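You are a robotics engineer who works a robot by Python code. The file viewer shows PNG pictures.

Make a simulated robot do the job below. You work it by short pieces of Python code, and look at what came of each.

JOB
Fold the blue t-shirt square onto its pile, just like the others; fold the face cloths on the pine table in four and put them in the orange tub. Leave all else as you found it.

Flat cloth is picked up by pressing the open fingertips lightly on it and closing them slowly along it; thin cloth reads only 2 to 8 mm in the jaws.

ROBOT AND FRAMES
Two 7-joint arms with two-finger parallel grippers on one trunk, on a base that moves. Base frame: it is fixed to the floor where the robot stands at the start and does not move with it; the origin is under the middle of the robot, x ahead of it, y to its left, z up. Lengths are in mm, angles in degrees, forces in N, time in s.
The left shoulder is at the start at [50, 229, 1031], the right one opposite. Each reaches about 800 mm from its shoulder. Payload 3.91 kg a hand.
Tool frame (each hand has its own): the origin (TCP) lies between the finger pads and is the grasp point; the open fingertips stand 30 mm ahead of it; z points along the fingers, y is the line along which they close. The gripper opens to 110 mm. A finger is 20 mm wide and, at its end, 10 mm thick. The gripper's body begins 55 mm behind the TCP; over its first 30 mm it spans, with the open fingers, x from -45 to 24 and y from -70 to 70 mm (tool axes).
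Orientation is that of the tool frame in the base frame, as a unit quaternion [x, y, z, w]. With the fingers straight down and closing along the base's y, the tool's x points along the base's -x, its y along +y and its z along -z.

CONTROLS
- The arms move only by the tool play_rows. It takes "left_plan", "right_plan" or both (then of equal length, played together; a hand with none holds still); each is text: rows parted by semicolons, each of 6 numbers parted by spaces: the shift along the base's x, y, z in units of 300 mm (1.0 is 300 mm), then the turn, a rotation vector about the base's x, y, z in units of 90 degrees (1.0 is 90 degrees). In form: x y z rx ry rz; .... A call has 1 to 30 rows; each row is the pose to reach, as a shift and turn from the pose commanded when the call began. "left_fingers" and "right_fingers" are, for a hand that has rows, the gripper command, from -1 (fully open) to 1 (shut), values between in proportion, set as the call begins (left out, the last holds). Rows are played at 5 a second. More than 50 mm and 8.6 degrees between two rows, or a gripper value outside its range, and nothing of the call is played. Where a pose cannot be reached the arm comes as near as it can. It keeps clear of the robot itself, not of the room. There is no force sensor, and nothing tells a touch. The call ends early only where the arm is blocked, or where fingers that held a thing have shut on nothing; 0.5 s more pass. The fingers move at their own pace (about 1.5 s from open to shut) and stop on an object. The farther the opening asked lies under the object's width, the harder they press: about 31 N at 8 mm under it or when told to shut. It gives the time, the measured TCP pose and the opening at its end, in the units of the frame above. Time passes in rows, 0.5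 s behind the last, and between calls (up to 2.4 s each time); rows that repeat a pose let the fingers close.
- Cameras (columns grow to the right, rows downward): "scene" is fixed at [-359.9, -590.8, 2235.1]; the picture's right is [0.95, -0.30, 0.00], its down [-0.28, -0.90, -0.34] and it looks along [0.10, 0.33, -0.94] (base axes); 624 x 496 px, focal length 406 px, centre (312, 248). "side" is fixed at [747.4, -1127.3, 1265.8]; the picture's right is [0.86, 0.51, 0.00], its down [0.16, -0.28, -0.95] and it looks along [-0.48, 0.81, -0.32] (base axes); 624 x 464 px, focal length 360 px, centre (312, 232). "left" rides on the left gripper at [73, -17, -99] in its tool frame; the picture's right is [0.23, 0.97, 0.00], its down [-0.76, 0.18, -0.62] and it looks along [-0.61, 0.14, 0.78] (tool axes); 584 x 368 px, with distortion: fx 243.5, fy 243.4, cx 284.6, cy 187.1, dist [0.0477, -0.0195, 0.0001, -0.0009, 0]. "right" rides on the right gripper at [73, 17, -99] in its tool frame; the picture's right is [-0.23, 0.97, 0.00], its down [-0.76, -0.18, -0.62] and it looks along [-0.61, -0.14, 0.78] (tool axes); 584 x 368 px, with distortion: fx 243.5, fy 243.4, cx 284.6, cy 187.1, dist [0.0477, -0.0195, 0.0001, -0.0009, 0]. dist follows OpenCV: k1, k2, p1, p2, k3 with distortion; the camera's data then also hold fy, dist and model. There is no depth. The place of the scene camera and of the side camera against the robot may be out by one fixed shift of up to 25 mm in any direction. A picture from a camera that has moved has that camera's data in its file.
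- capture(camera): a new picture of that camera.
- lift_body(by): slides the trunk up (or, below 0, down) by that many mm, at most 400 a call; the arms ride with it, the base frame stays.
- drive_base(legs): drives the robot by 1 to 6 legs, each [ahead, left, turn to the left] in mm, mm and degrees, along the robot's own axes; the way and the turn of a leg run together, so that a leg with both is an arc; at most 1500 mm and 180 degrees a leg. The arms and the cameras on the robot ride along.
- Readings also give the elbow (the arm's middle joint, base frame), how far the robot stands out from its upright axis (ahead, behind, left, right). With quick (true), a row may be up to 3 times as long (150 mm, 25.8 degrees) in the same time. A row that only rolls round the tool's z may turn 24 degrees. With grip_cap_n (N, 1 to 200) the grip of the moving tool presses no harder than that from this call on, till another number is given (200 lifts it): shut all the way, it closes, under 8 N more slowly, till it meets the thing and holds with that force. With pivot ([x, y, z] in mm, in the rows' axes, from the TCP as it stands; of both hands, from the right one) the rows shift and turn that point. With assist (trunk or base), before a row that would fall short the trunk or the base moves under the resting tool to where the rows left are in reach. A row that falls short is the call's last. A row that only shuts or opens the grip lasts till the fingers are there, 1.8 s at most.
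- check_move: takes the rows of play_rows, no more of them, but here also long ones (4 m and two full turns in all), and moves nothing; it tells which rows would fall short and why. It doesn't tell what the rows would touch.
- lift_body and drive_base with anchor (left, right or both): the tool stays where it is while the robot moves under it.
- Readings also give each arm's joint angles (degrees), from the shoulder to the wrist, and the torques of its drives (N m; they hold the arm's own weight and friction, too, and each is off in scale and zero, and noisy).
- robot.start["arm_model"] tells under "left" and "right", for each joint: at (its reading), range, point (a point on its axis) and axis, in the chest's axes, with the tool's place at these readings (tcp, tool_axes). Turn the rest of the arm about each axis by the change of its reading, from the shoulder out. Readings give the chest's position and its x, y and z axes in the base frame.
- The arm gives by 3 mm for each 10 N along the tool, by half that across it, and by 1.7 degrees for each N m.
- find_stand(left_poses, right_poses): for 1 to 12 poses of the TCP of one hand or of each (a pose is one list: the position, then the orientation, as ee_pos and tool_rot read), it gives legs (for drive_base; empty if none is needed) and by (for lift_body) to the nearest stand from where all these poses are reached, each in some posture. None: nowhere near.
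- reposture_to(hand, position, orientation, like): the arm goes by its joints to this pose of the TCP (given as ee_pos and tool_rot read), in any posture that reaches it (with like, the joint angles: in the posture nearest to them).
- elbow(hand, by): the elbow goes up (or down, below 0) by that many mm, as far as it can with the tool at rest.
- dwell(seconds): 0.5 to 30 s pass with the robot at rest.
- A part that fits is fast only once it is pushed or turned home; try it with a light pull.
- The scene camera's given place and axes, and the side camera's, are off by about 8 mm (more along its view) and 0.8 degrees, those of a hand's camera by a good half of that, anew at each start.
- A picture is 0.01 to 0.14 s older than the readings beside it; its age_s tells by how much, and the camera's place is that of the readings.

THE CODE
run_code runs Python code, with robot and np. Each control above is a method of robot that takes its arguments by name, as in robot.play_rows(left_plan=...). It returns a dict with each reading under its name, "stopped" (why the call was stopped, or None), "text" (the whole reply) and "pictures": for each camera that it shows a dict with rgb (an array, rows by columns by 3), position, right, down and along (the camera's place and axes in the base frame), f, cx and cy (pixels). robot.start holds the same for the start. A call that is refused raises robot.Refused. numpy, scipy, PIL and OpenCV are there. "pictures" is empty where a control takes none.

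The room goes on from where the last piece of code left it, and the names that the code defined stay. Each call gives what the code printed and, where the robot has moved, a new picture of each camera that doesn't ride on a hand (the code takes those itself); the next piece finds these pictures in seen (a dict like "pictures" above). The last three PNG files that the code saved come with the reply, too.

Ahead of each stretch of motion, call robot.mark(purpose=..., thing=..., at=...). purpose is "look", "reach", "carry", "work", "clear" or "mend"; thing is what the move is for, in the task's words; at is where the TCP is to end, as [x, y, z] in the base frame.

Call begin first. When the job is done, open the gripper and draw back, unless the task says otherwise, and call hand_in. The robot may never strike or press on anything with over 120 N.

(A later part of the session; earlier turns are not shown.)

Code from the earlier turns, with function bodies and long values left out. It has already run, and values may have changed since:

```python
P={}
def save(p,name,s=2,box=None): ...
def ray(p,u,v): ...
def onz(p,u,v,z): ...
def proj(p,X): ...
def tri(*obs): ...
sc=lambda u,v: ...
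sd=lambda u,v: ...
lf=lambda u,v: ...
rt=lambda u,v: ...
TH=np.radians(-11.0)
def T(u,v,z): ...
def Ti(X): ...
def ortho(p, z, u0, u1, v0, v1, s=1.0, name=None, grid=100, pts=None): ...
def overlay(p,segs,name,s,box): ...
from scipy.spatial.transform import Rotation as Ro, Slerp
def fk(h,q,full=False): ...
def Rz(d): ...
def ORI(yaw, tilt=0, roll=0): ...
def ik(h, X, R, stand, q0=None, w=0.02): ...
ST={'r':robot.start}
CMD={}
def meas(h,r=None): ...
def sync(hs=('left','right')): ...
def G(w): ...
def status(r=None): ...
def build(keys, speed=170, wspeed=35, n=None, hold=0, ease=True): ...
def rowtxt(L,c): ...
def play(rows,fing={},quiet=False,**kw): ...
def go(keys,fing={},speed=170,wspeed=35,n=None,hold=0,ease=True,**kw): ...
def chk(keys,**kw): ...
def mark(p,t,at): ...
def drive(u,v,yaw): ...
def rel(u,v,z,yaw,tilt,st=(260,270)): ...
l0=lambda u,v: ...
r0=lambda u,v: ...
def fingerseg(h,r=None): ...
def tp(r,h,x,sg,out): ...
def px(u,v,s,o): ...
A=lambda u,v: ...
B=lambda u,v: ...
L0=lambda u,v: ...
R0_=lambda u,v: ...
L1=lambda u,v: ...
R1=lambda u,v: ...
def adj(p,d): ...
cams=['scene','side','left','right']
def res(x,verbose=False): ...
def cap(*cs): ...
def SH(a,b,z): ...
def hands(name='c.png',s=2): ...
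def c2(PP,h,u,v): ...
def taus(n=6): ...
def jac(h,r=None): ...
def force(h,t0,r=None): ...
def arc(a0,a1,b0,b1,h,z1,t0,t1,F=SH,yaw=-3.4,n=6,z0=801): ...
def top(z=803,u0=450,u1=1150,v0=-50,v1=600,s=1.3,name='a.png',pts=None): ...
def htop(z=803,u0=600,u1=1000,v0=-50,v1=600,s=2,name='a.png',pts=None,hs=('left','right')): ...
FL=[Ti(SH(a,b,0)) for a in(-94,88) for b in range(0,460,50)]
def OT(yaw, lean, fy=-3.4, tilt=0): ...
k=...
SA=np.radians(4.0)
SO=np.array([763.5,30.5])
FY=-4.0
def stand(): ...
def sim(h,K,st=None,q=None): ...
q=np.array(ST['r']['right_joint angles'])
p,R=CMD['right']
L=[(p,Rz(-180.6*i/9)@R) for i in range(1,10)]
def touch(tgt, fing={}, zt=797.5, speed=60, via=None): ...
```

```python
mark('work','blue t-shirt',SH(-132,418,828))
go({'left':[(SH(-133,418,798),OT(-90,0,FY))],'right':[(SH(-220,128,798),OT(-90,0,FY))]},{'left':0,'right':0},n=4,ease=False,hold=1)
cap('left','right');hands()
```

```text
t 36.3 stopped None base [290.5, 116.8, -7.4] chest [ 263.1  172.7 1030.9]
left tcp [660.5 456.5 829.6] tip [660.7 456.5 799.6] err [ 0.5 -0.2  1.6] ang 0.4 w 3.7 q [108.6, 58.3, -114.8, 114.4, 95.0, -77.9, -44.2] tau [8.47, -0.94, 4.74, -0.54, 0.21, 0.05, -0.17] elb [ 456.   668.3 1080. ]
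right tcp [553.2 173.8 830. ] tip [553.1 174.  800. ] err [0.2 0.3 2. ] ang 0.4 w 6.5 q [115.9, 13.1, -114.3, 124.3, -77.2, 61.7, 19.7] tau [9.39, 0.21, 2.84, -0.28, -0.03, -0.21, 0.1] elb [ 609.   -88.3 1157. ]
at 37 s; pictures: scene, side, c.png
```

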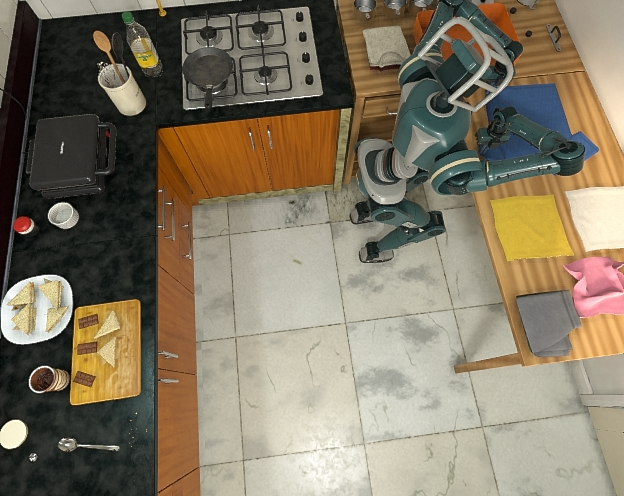

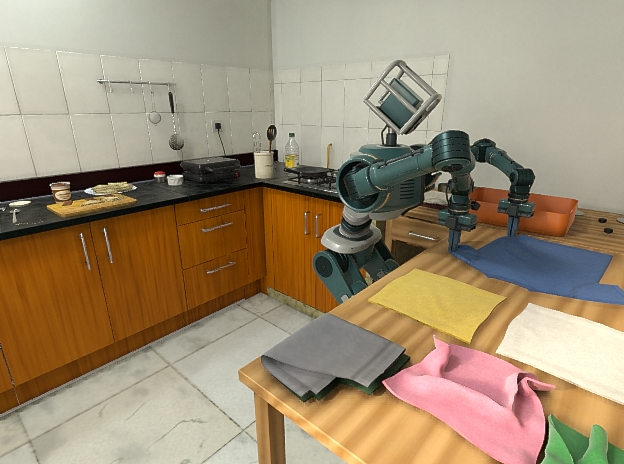

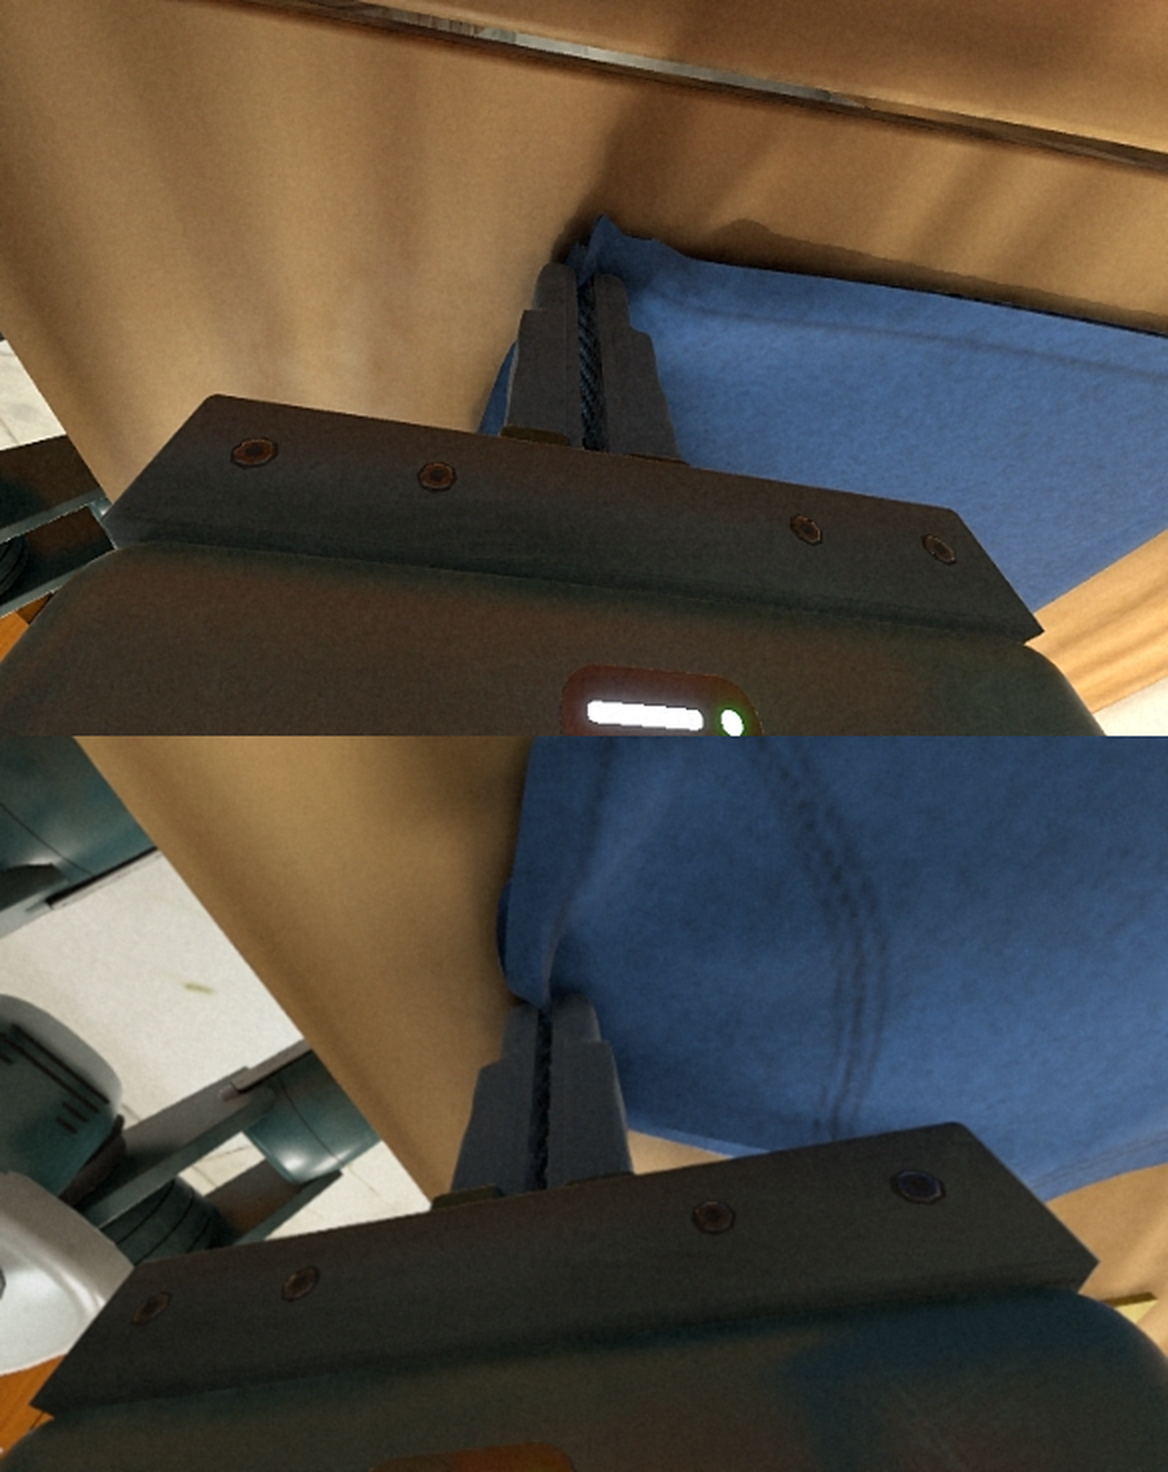

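```python
def path(F,b,pts,yaw=-90,fy=None,tilt=0):
    return [(F(a,b,z),OT(yaw,l,FY if fy is None else fy,tilt)) for a,z,l in pts]
k={'left':path(SH,418,[(-115,824,-5),(-94,843,-15),(-80,836,-26),(-67,824,-35)]),
   'right':path(SH,128,[(-160,866,0),(-94,920,-10),(-46,878,-17),(4,828,-22)])}
chk(k)
mark('work','blue t-shirt',SH(15,128,856))
go(k,speed=120)
cap(*cams);hands()
FL=[Ti(SH(a,b,0)) for a in(-91,91) for b in range(0,460,50)]
top(pts=FL);save(P['side'],'b.png',6,(420,170,624,320))
```

```text
every row is in reach
t 40.6 stopped None base [290.5, 116.8, -7.4] chest [ 263.6  172.7 1031.4]
left tcp [743.  450.9 849.1] tip [725.8 452.  824.6] err [ 0.  -0.1  0.5] ang 0.1 w 4.1 q [97.9, 26.8, -113.2, 57.3, 118.9, -110.8, -69.4] tau [15.37, 0.14, 4.57, -1.99, 0.21, -0.69, -0.21] elb [ 574.7  544.5 1063. ]
right tcp [787.4 156.5 855.8] tip [776.1 157.4 828. ] err [-0.2 -0.6 -0. ] ang 0.3 w 2.0 q [98.3, 5.8, -109.1, 50.2, -55.0, 96.1, -41.3] tau [17.0, -0.37, 3.54, -0.81, 0.34, 0.2, 0.14] elb [ 635.7  -46.7 1070. ]
at 41 s; pictures: scene, side, c.png, a.png, b.png
```

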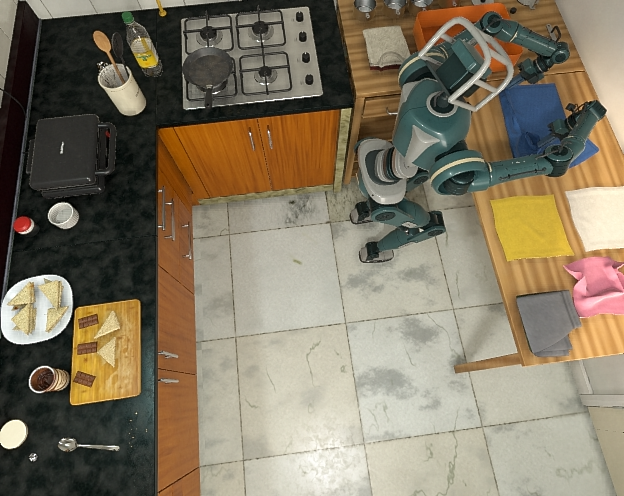

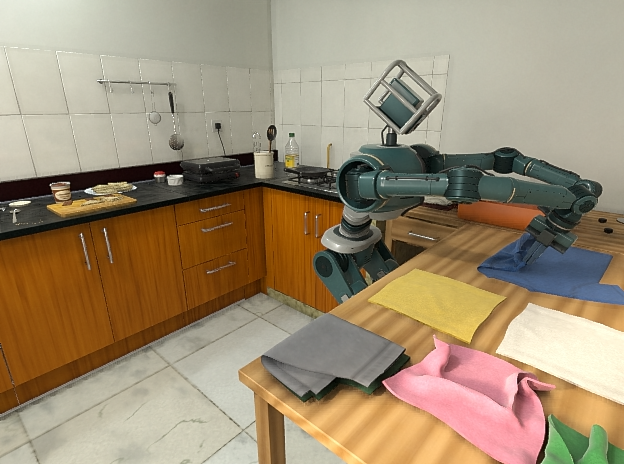

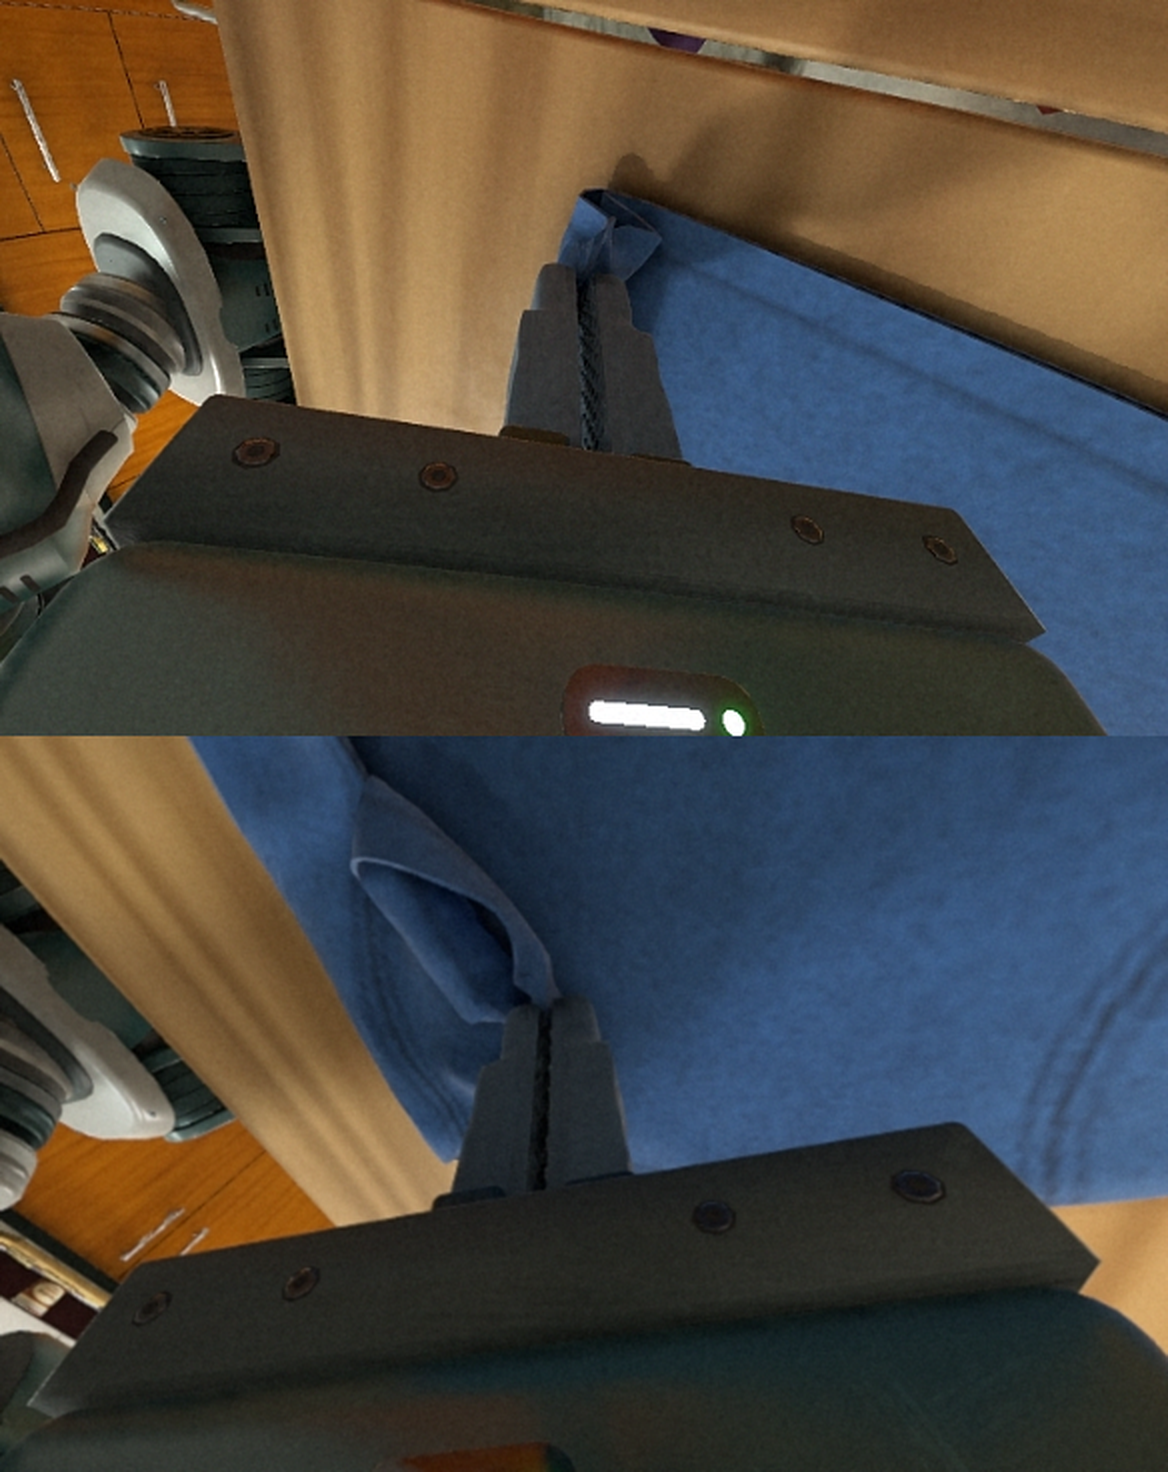

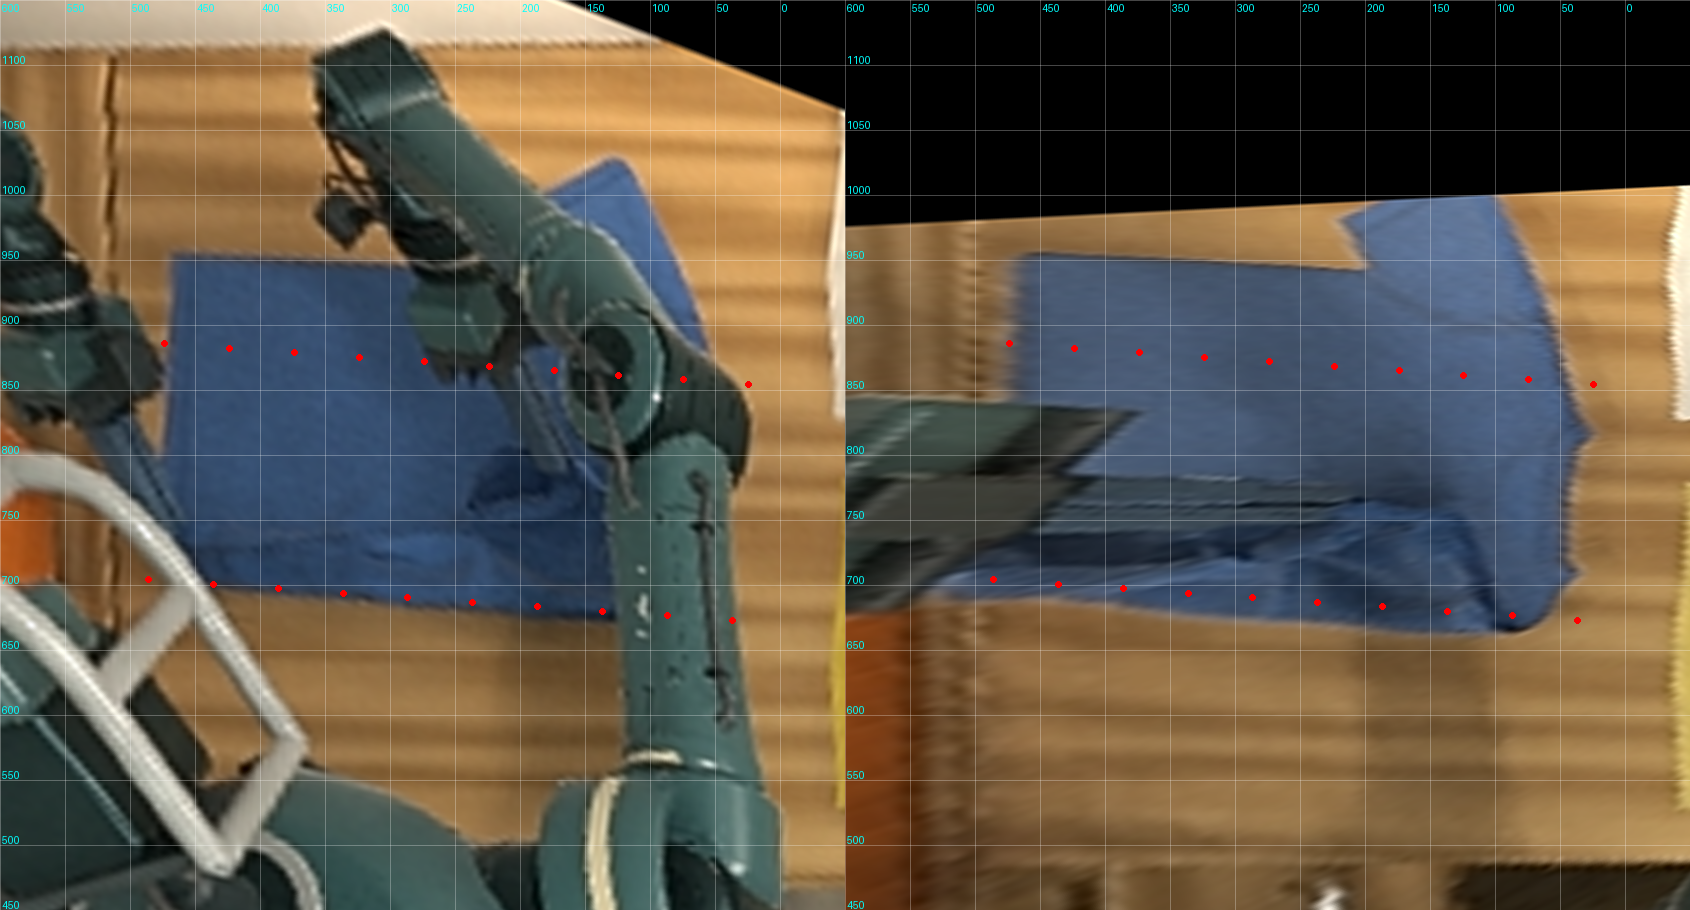

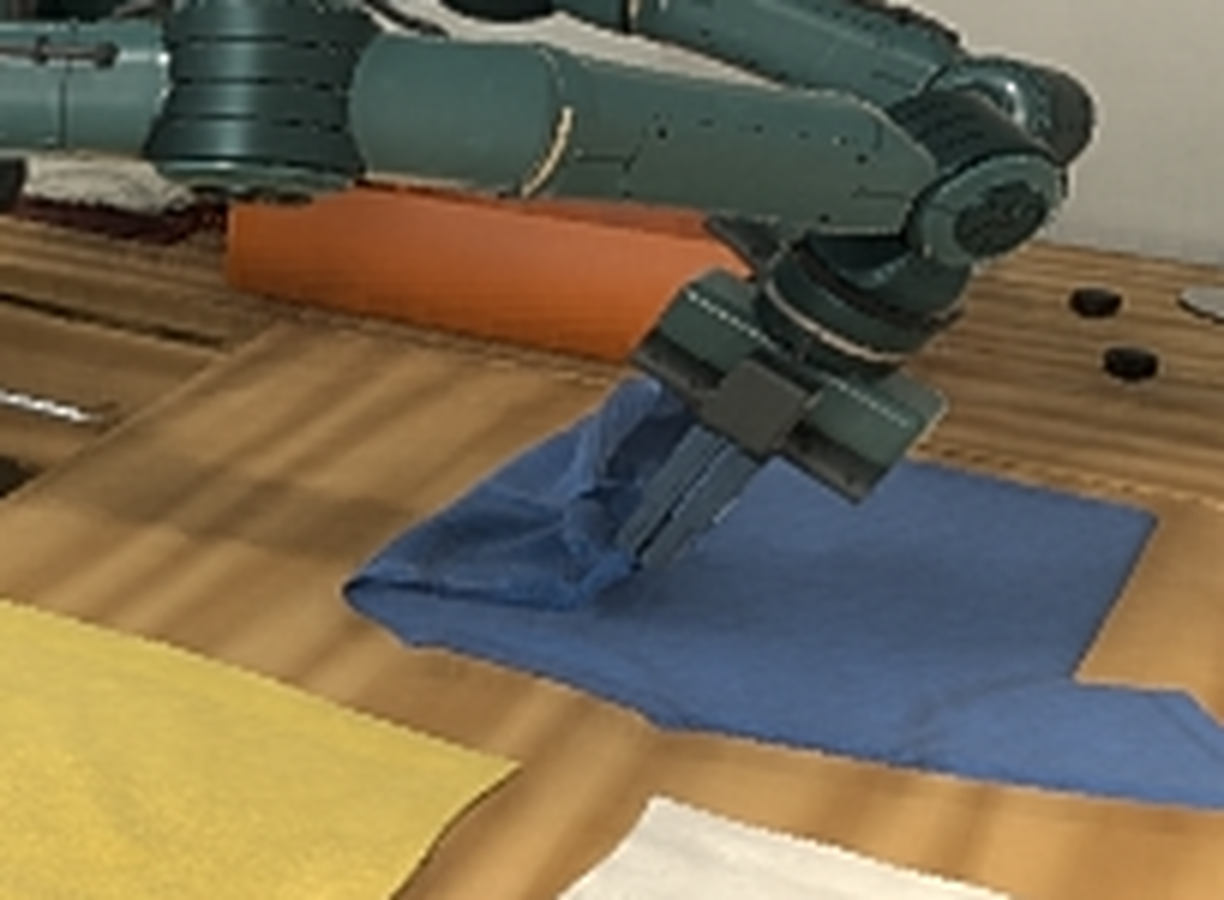

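```python
k={'left':path(SH,419,[(-54,819,-36)]),'right':path(SH,128,[(28,820,-21)])}
chk(k);go(k,speed=60,quiet=True)
mark('clear','blue t-shirt',SH(50,128,900))
k={'left':path(SH,419,[(-48,822,-35),(-28,840,-25),(-5,890,-5)]),'right':path(SH,128,[(33,822,-20),(50,842,-12),(60,890,0)])}
rows=build(k,speed=100)
for h in rows: rows[h]=[CMD[h]]+rows[h]
play(rows,{'left':27,'right':27})
cap(*cams);hands()
top(pts=FL);save(P['side'],'b.png',6,(420,170,624,320))
```

```text
every row is in reach
t 43.9 stopped None base [290.5, 116.8, -7.4] chest [ 263.4  172.7 1030.7]
left tcp [790.3 448.1 920.5] tip [787.8 448.3 890.6] err [-0.  -0.5  0.6] ang 0.3 w 27.2 q [110.5, 35.4, -110.2, 72.8, 110.3, -91.9, -63.6] tau [14.01, -1.07, 5.87, -2.57, 0.18, -0.3, -0.25] elb [ 538.7  583.5 1115.9]
right tcp [832.3 153.4 920.5] tip [832.4 153.5 890.5] err [ 0.  -0.6  0.5] ang 0.2 w 27.2 q [109.0, 8.6, -110.2, 58.9, -65.0, 85.6, -36.7] tau [15.66, -0.75, 4.3, -1.73, 0.18, 0.16, 0.06] elb [ 623.3  -62.2 1125.1]
at 44 s; pictures: scene, side, c.png, a.png, b.png
```

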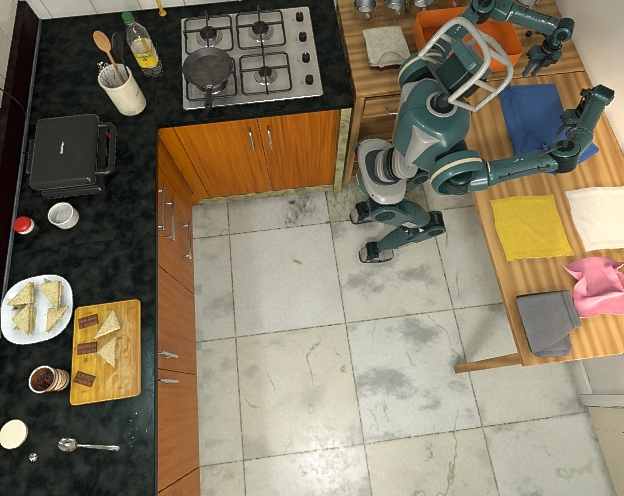

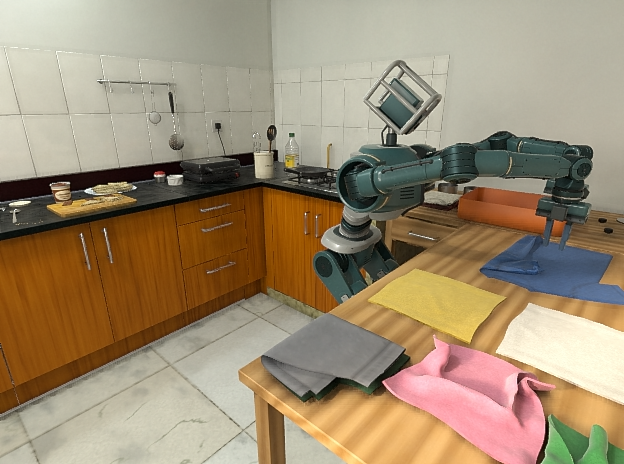

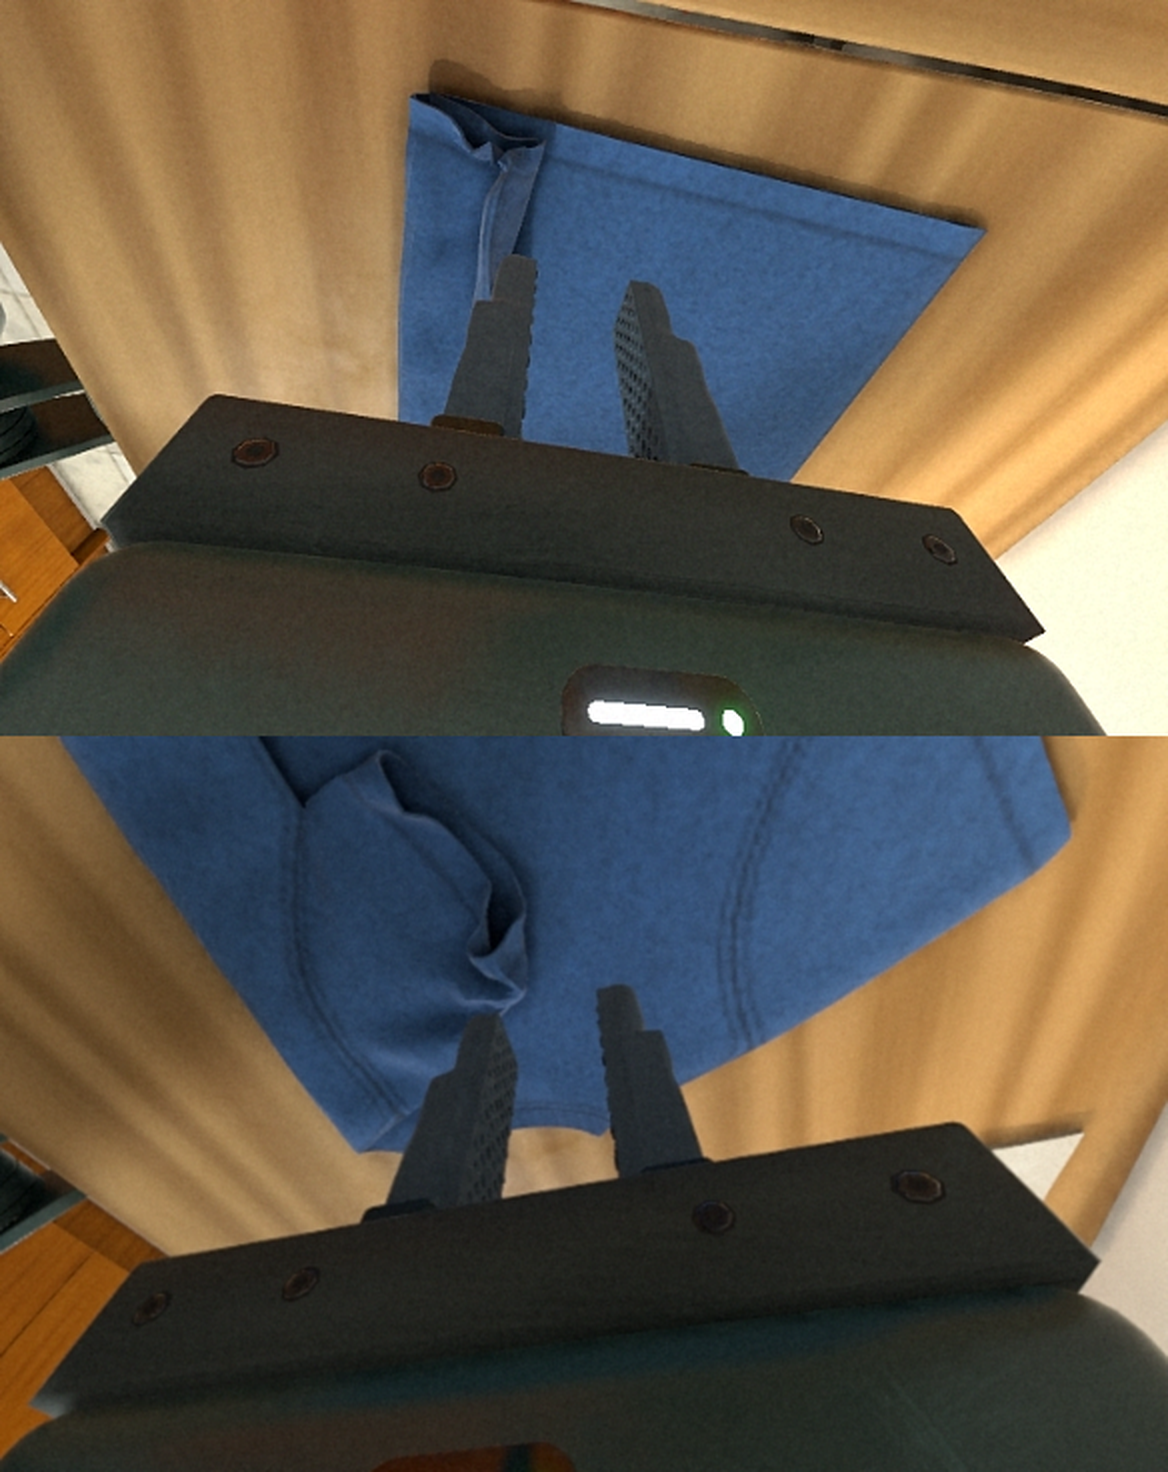

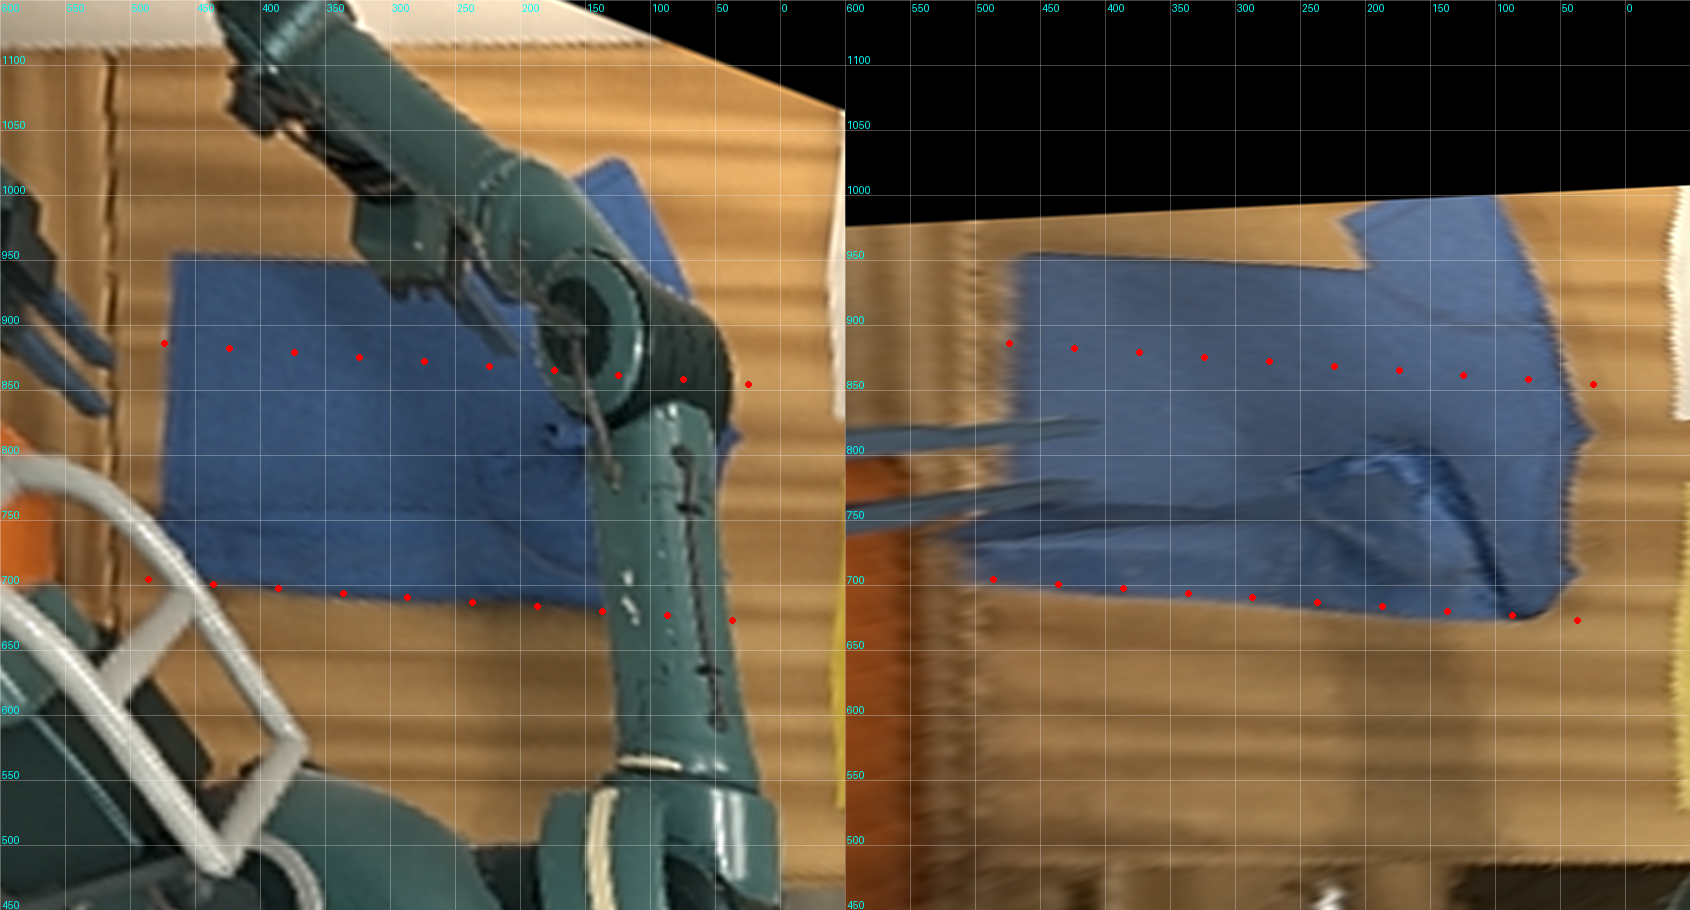

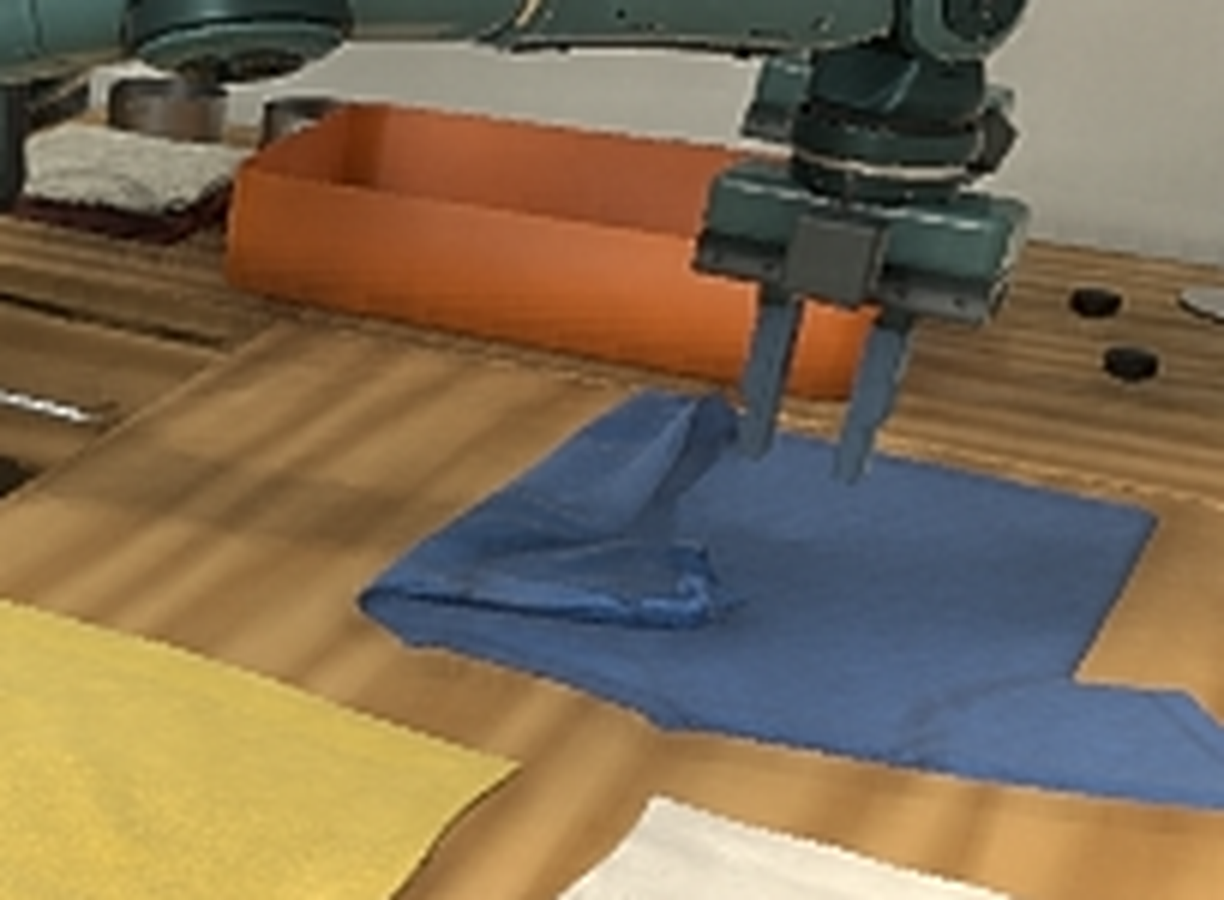

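```python
mark('work','blue t-shirt',SH(-20,415,845))
k={'left':path(SH,416,[(-80,850,-15),(-96,817,-20),(-60,815,-20),(-25,814,-20),(10,835,-10),(30,870,0)])}
chk(k);go(k,speed=110)
cap('left','side');save(P['left'],'c.png',2)
mark('reach','blue t-shirt',SH(150,420,832))
st=(380,165,9,1031)
sim('right',[(SH(238,118,800),OT(-90,0,FY)),(SH(90,118,930),OT(-90,20,FY)),(SH(-40,118,825),OT(-90,45,FY))],st)
sim('left',[(SH(150,425,800),OT(-90,0,FY)),(SH(45,425,820),OT(-90,50,FY))],st)
drive(380,165,9)
cap(*cams);hands('b.png');top(pts=FL)
```

```text
every row is in reach
t 47.6 stopped None base [290.5, 116.8, -7.4] chest [ 263.5  172.6 1031. ]
left tcp [822.7 443.  900. ] tip [822.8 443.  870. ] err [ 0.2 -0.4  0. ] ang 0.3 w 27.2 q [107.9, 32.5, -111.1, 68.2, 108.1, -85.3, -65.5] tau [15.35, 0.01, 5.88, -2.03, -0.01, -0.03, -0.18] elb [ 550.4  570.7 1108. ]
right tcp [832.5 153.4 920.1] tip [832.5 153.4 890.1] err [ 0.2 -0.6  0.1] ang 0.2 w 27.2 q [108.9, 8.5, -110.2, 58.7, -65.0, 85.7, -36.8] tau [16.18, -0.36, 4.19, -1.68, 0.18, 0.1, 0.07] elb [ 623.2  -62.1 1123.7]
right [1009.2  131.6  800. ] [  98.   12. -114.   47.  -68.   79.  -45.] 0.0 0.0 [ 773.6  -49.2 1067.5]
right [861.5 141.9 930. ] [ 124.   28. -110.  107.  -83.   78.   -1.] 0.0 0.0 [ 721.6 -143.  1181.7]
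right [731.8 151.  825. ] [ 112.    6. -116.  140. -119.   97.   58.] 0.0 0.0 [ 755.7  -22.6 1136.6]
left [942.8 444.  800. ] [  99.   23. -111.   59.  107.  -79.  -70.] 0.0 0.0 [ 664.4  546.1 1069.9]
left [838.  451.3 820. ] [ 84.  67. -99. 130.  32. -55. -20.] 0.0 0.0 [ 485.9  695.1 1013.3]
t 52.4 stopped stopped in leg 1: the robot was blocked (the scanner: something stands in the base's way); the commanded pose is now the measured one base [373.1, 96.7, -3.6] chest [ 348.4  168.1 1030.8]
left tcp [888.  476.5 900.2] tip [888.1 476.5 870.2] err [0. 0. 0.] ang 0.0 w 27.2 q [107.9, 32.6, -111.1, 68.3, 108.1, -85.4, -65.6] tau [14.95, -0.34, 5.73, -2.27, 0.06, -0.13, -0.21] elb [ 607.7  584.8 1108. ]
right tcp [917.3 187.6 920.5] tip [917.2 187.6 890.5] err [0. 0. 0.] ang 0.0 w 27.2 q [108.9, 8.6, -110.2, 58.7, -65.0, 85.7, -36.8] tau [16.02, -0.59, 3.9, -1.56, 0.11, 0.09, 0.01] elb [ 723.2  -41.8 1124. ]
base [347.8 166.1   0. ]
at 52 s; pictures: scene, side, c.png, b.png, a.png
```

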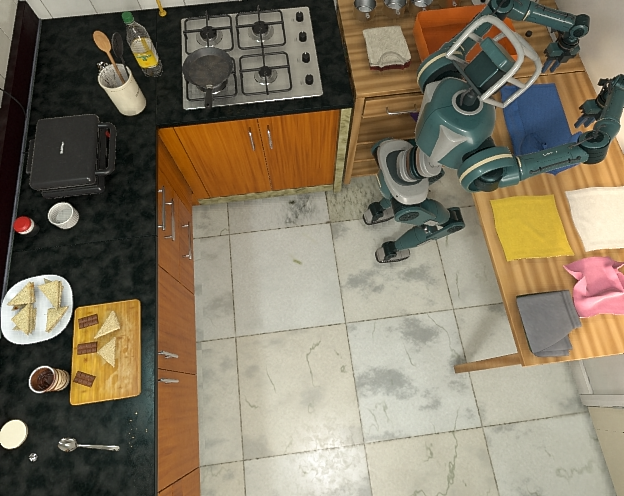

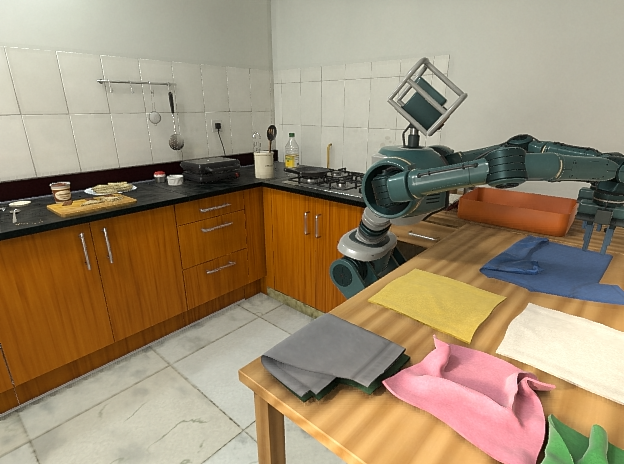

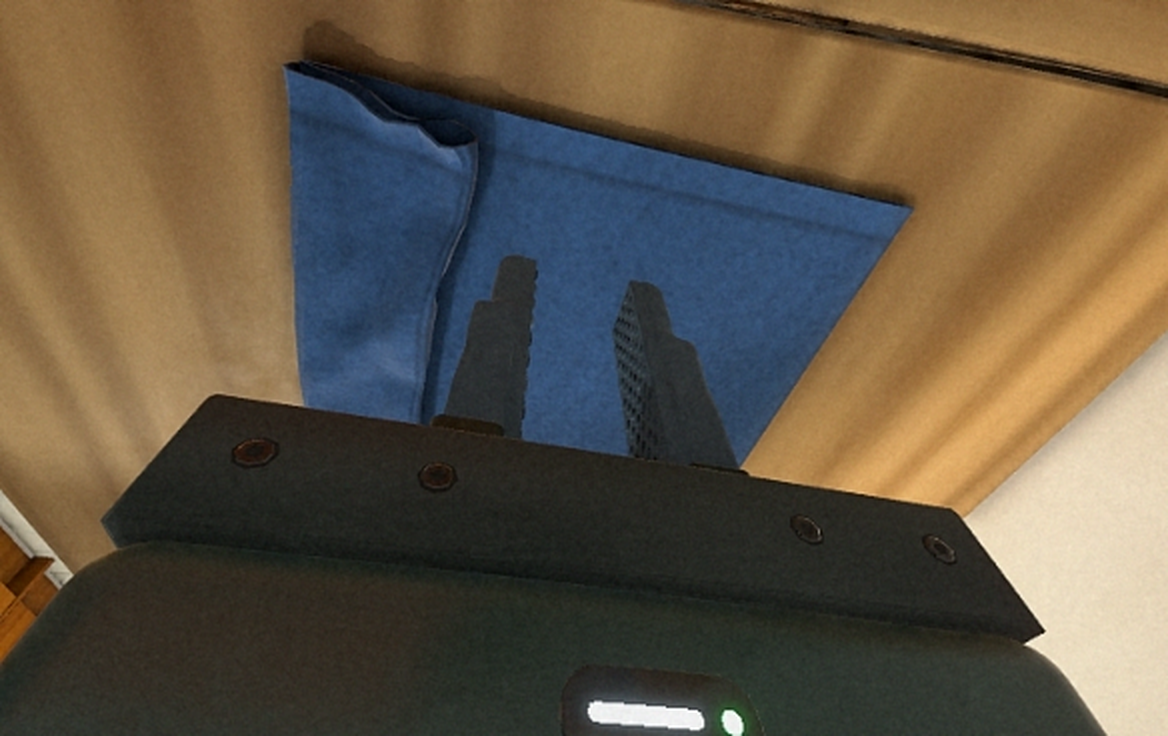

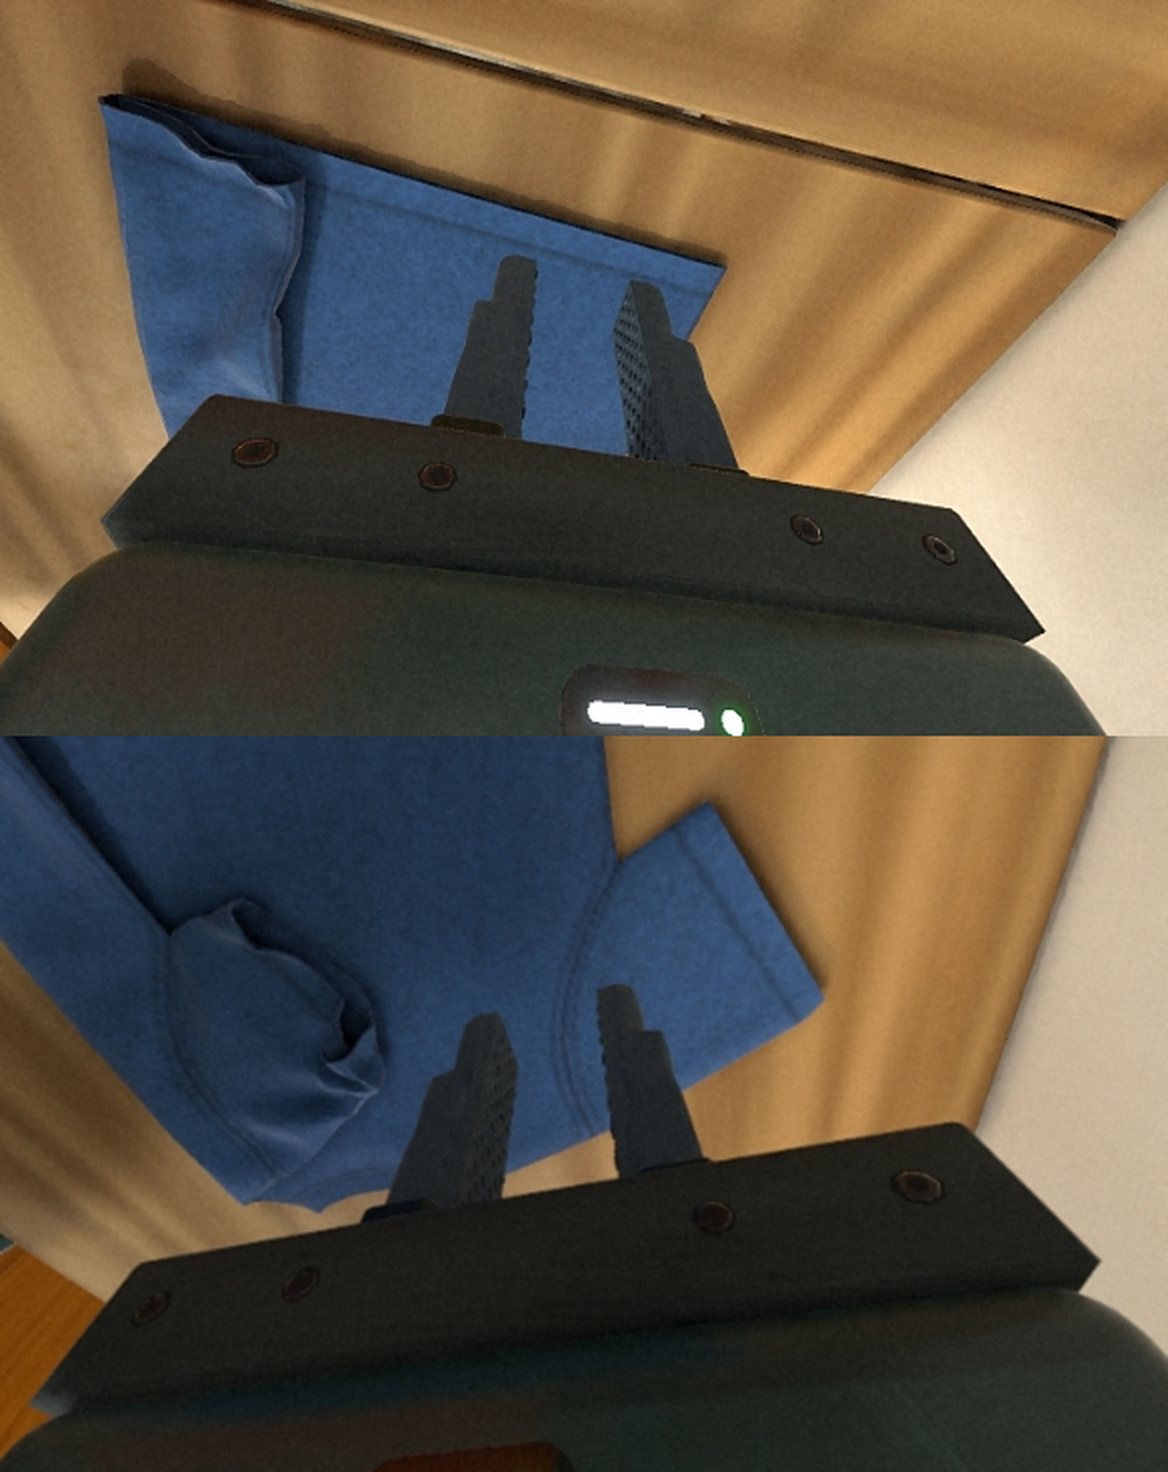

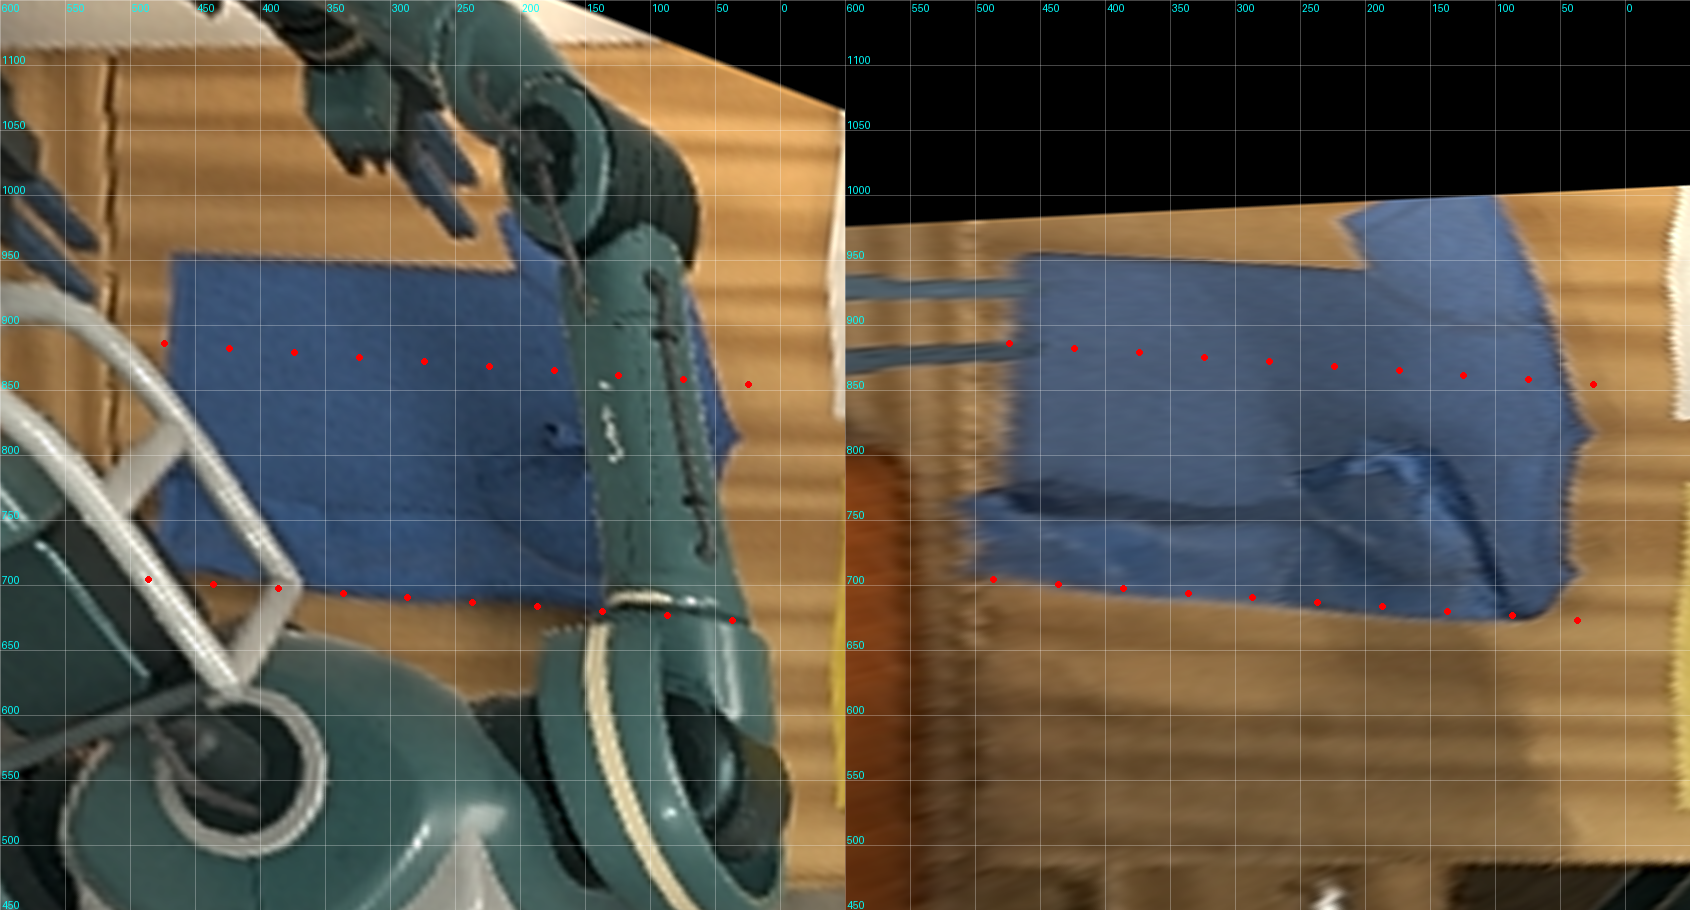

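```python
def toS(X):
    q=Ti(X)[:2]-SO;return np.array([q@[np.cos(SA),-np.sin(SA)],q@[np.sin(SA),np.cos(SA)]]).round(1)
def hp(h,u,v,z=802): return onz(*c2(P,h,u,v),z)
for n,h,u,v,z in [('hemF','left',726,266,802),('hemN fold','left',102,97,803),('tip','right',826,997,802),('cuff','right',710,801,802),('armpit','right',620,860,802),('neckF','right',321,1211,802),('neckN','right',266,1203,803)]:
    X=hp(h,u,v,z);print(n,Ti(X),toS(X))
for t in (0,-10,-15,-20):
    sim('right',[(SH(240,118,800),OT(-90,0,FY,t))])
sim('left',[(SH(152,425,800),OT(-90,0,FY))])
```

```text
hemF [960.3 469.3 802. ] [165.7 451.5]
hemN fold [719.2 479.9 803. ] [-75.5 445.2]
tip [1030.9  127.1  802. ] [260. 115.]
cuff [982.6 219.3 802. ] [205.4 203.6]
armpit [947.  208.1 802. ] [170.7 190. ]
neckF [715.2  43.6 802. ] [-49.1   9.7]
neckN [686.5  60.5 803. ] [-78.9  24.6]
right [1011.1  131.5  800. ] [  91.   -6. -113.    9.  -67.   87.  -64.] 0.4 0.1 [ 724.7   37.5 1026.7]
right [1011.1  131.5  800. ] [  93.    7. -109.   30.  -64.   79.  -59.] 0.0 0.0 [ 737.3  -34.  1042.7]
right [1011.1  131.5  800. ] [  93.   12. -106.   35.  -62.   75.  -59.] 0.0 0.0 [ 737.9  -55.9 1041.5]
right [1011.1  131.5  800. ] [  92.   15. -104.   39.  -61.   73.  -60.] 0.0 0.0 [ 737.2  -75.  1037.7]
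left [944.8 443.9 800. ] [  97.   18. -111.   46.  108.  -81.  -76.] 0.0 0.0 [ 655.6  516.7 1058.9]
at 52 s; pictures: none, as the robot has not moved
```

```python
mark('reach','blue t-shirt',SH(154,435,828))
touch({'left':(SH(153,435,0),OT(-90,0,FY)),'right':(SH(240,118,0),OT(-90,0,FY,-10))},{'left':24,'right':28},speed=120,
      via={'left':[(SH(150,436,835),OT(-90,0,FY))],'right':[(SH(232,120,840),OT(-90,0,FY,-10))]})
cap('left','right');hands('b.png')
```

```text
t 54.5 stopped None base [373.1, 96.7, -3.6] chest [ 347.6  168.1 1031.7]
left tcp [946.  453.8 828.7] tip [946.  453.9 798.7] err [-0.5  0.1  1.2] ang 0.1 w 24.1 q [96.2, 18.0, -111.0, 43.8, 108.0, -81.4, -77.9] tau [15.29, 0.83, 3.86, -1.71, 0.1, -0.07, -0.16] elb [ 656.3  517.7 1057. ]
right tcp [1011.1  126.6  831.8] tip [1011.6  131.8  802.3] err [0.3 0.3 4.8] ang 0.2 w 27.2 q [93.0, 7.1, -107.5, 29.5, -65.0, 79.0, -58.8] tau [12.57, -1.26, 0.71, -0.75, -0.1, 0.01, -0.02] elb [ 737.6  -31.7 1042.1]
at 54 s; pictures: scene, side, b.png
```

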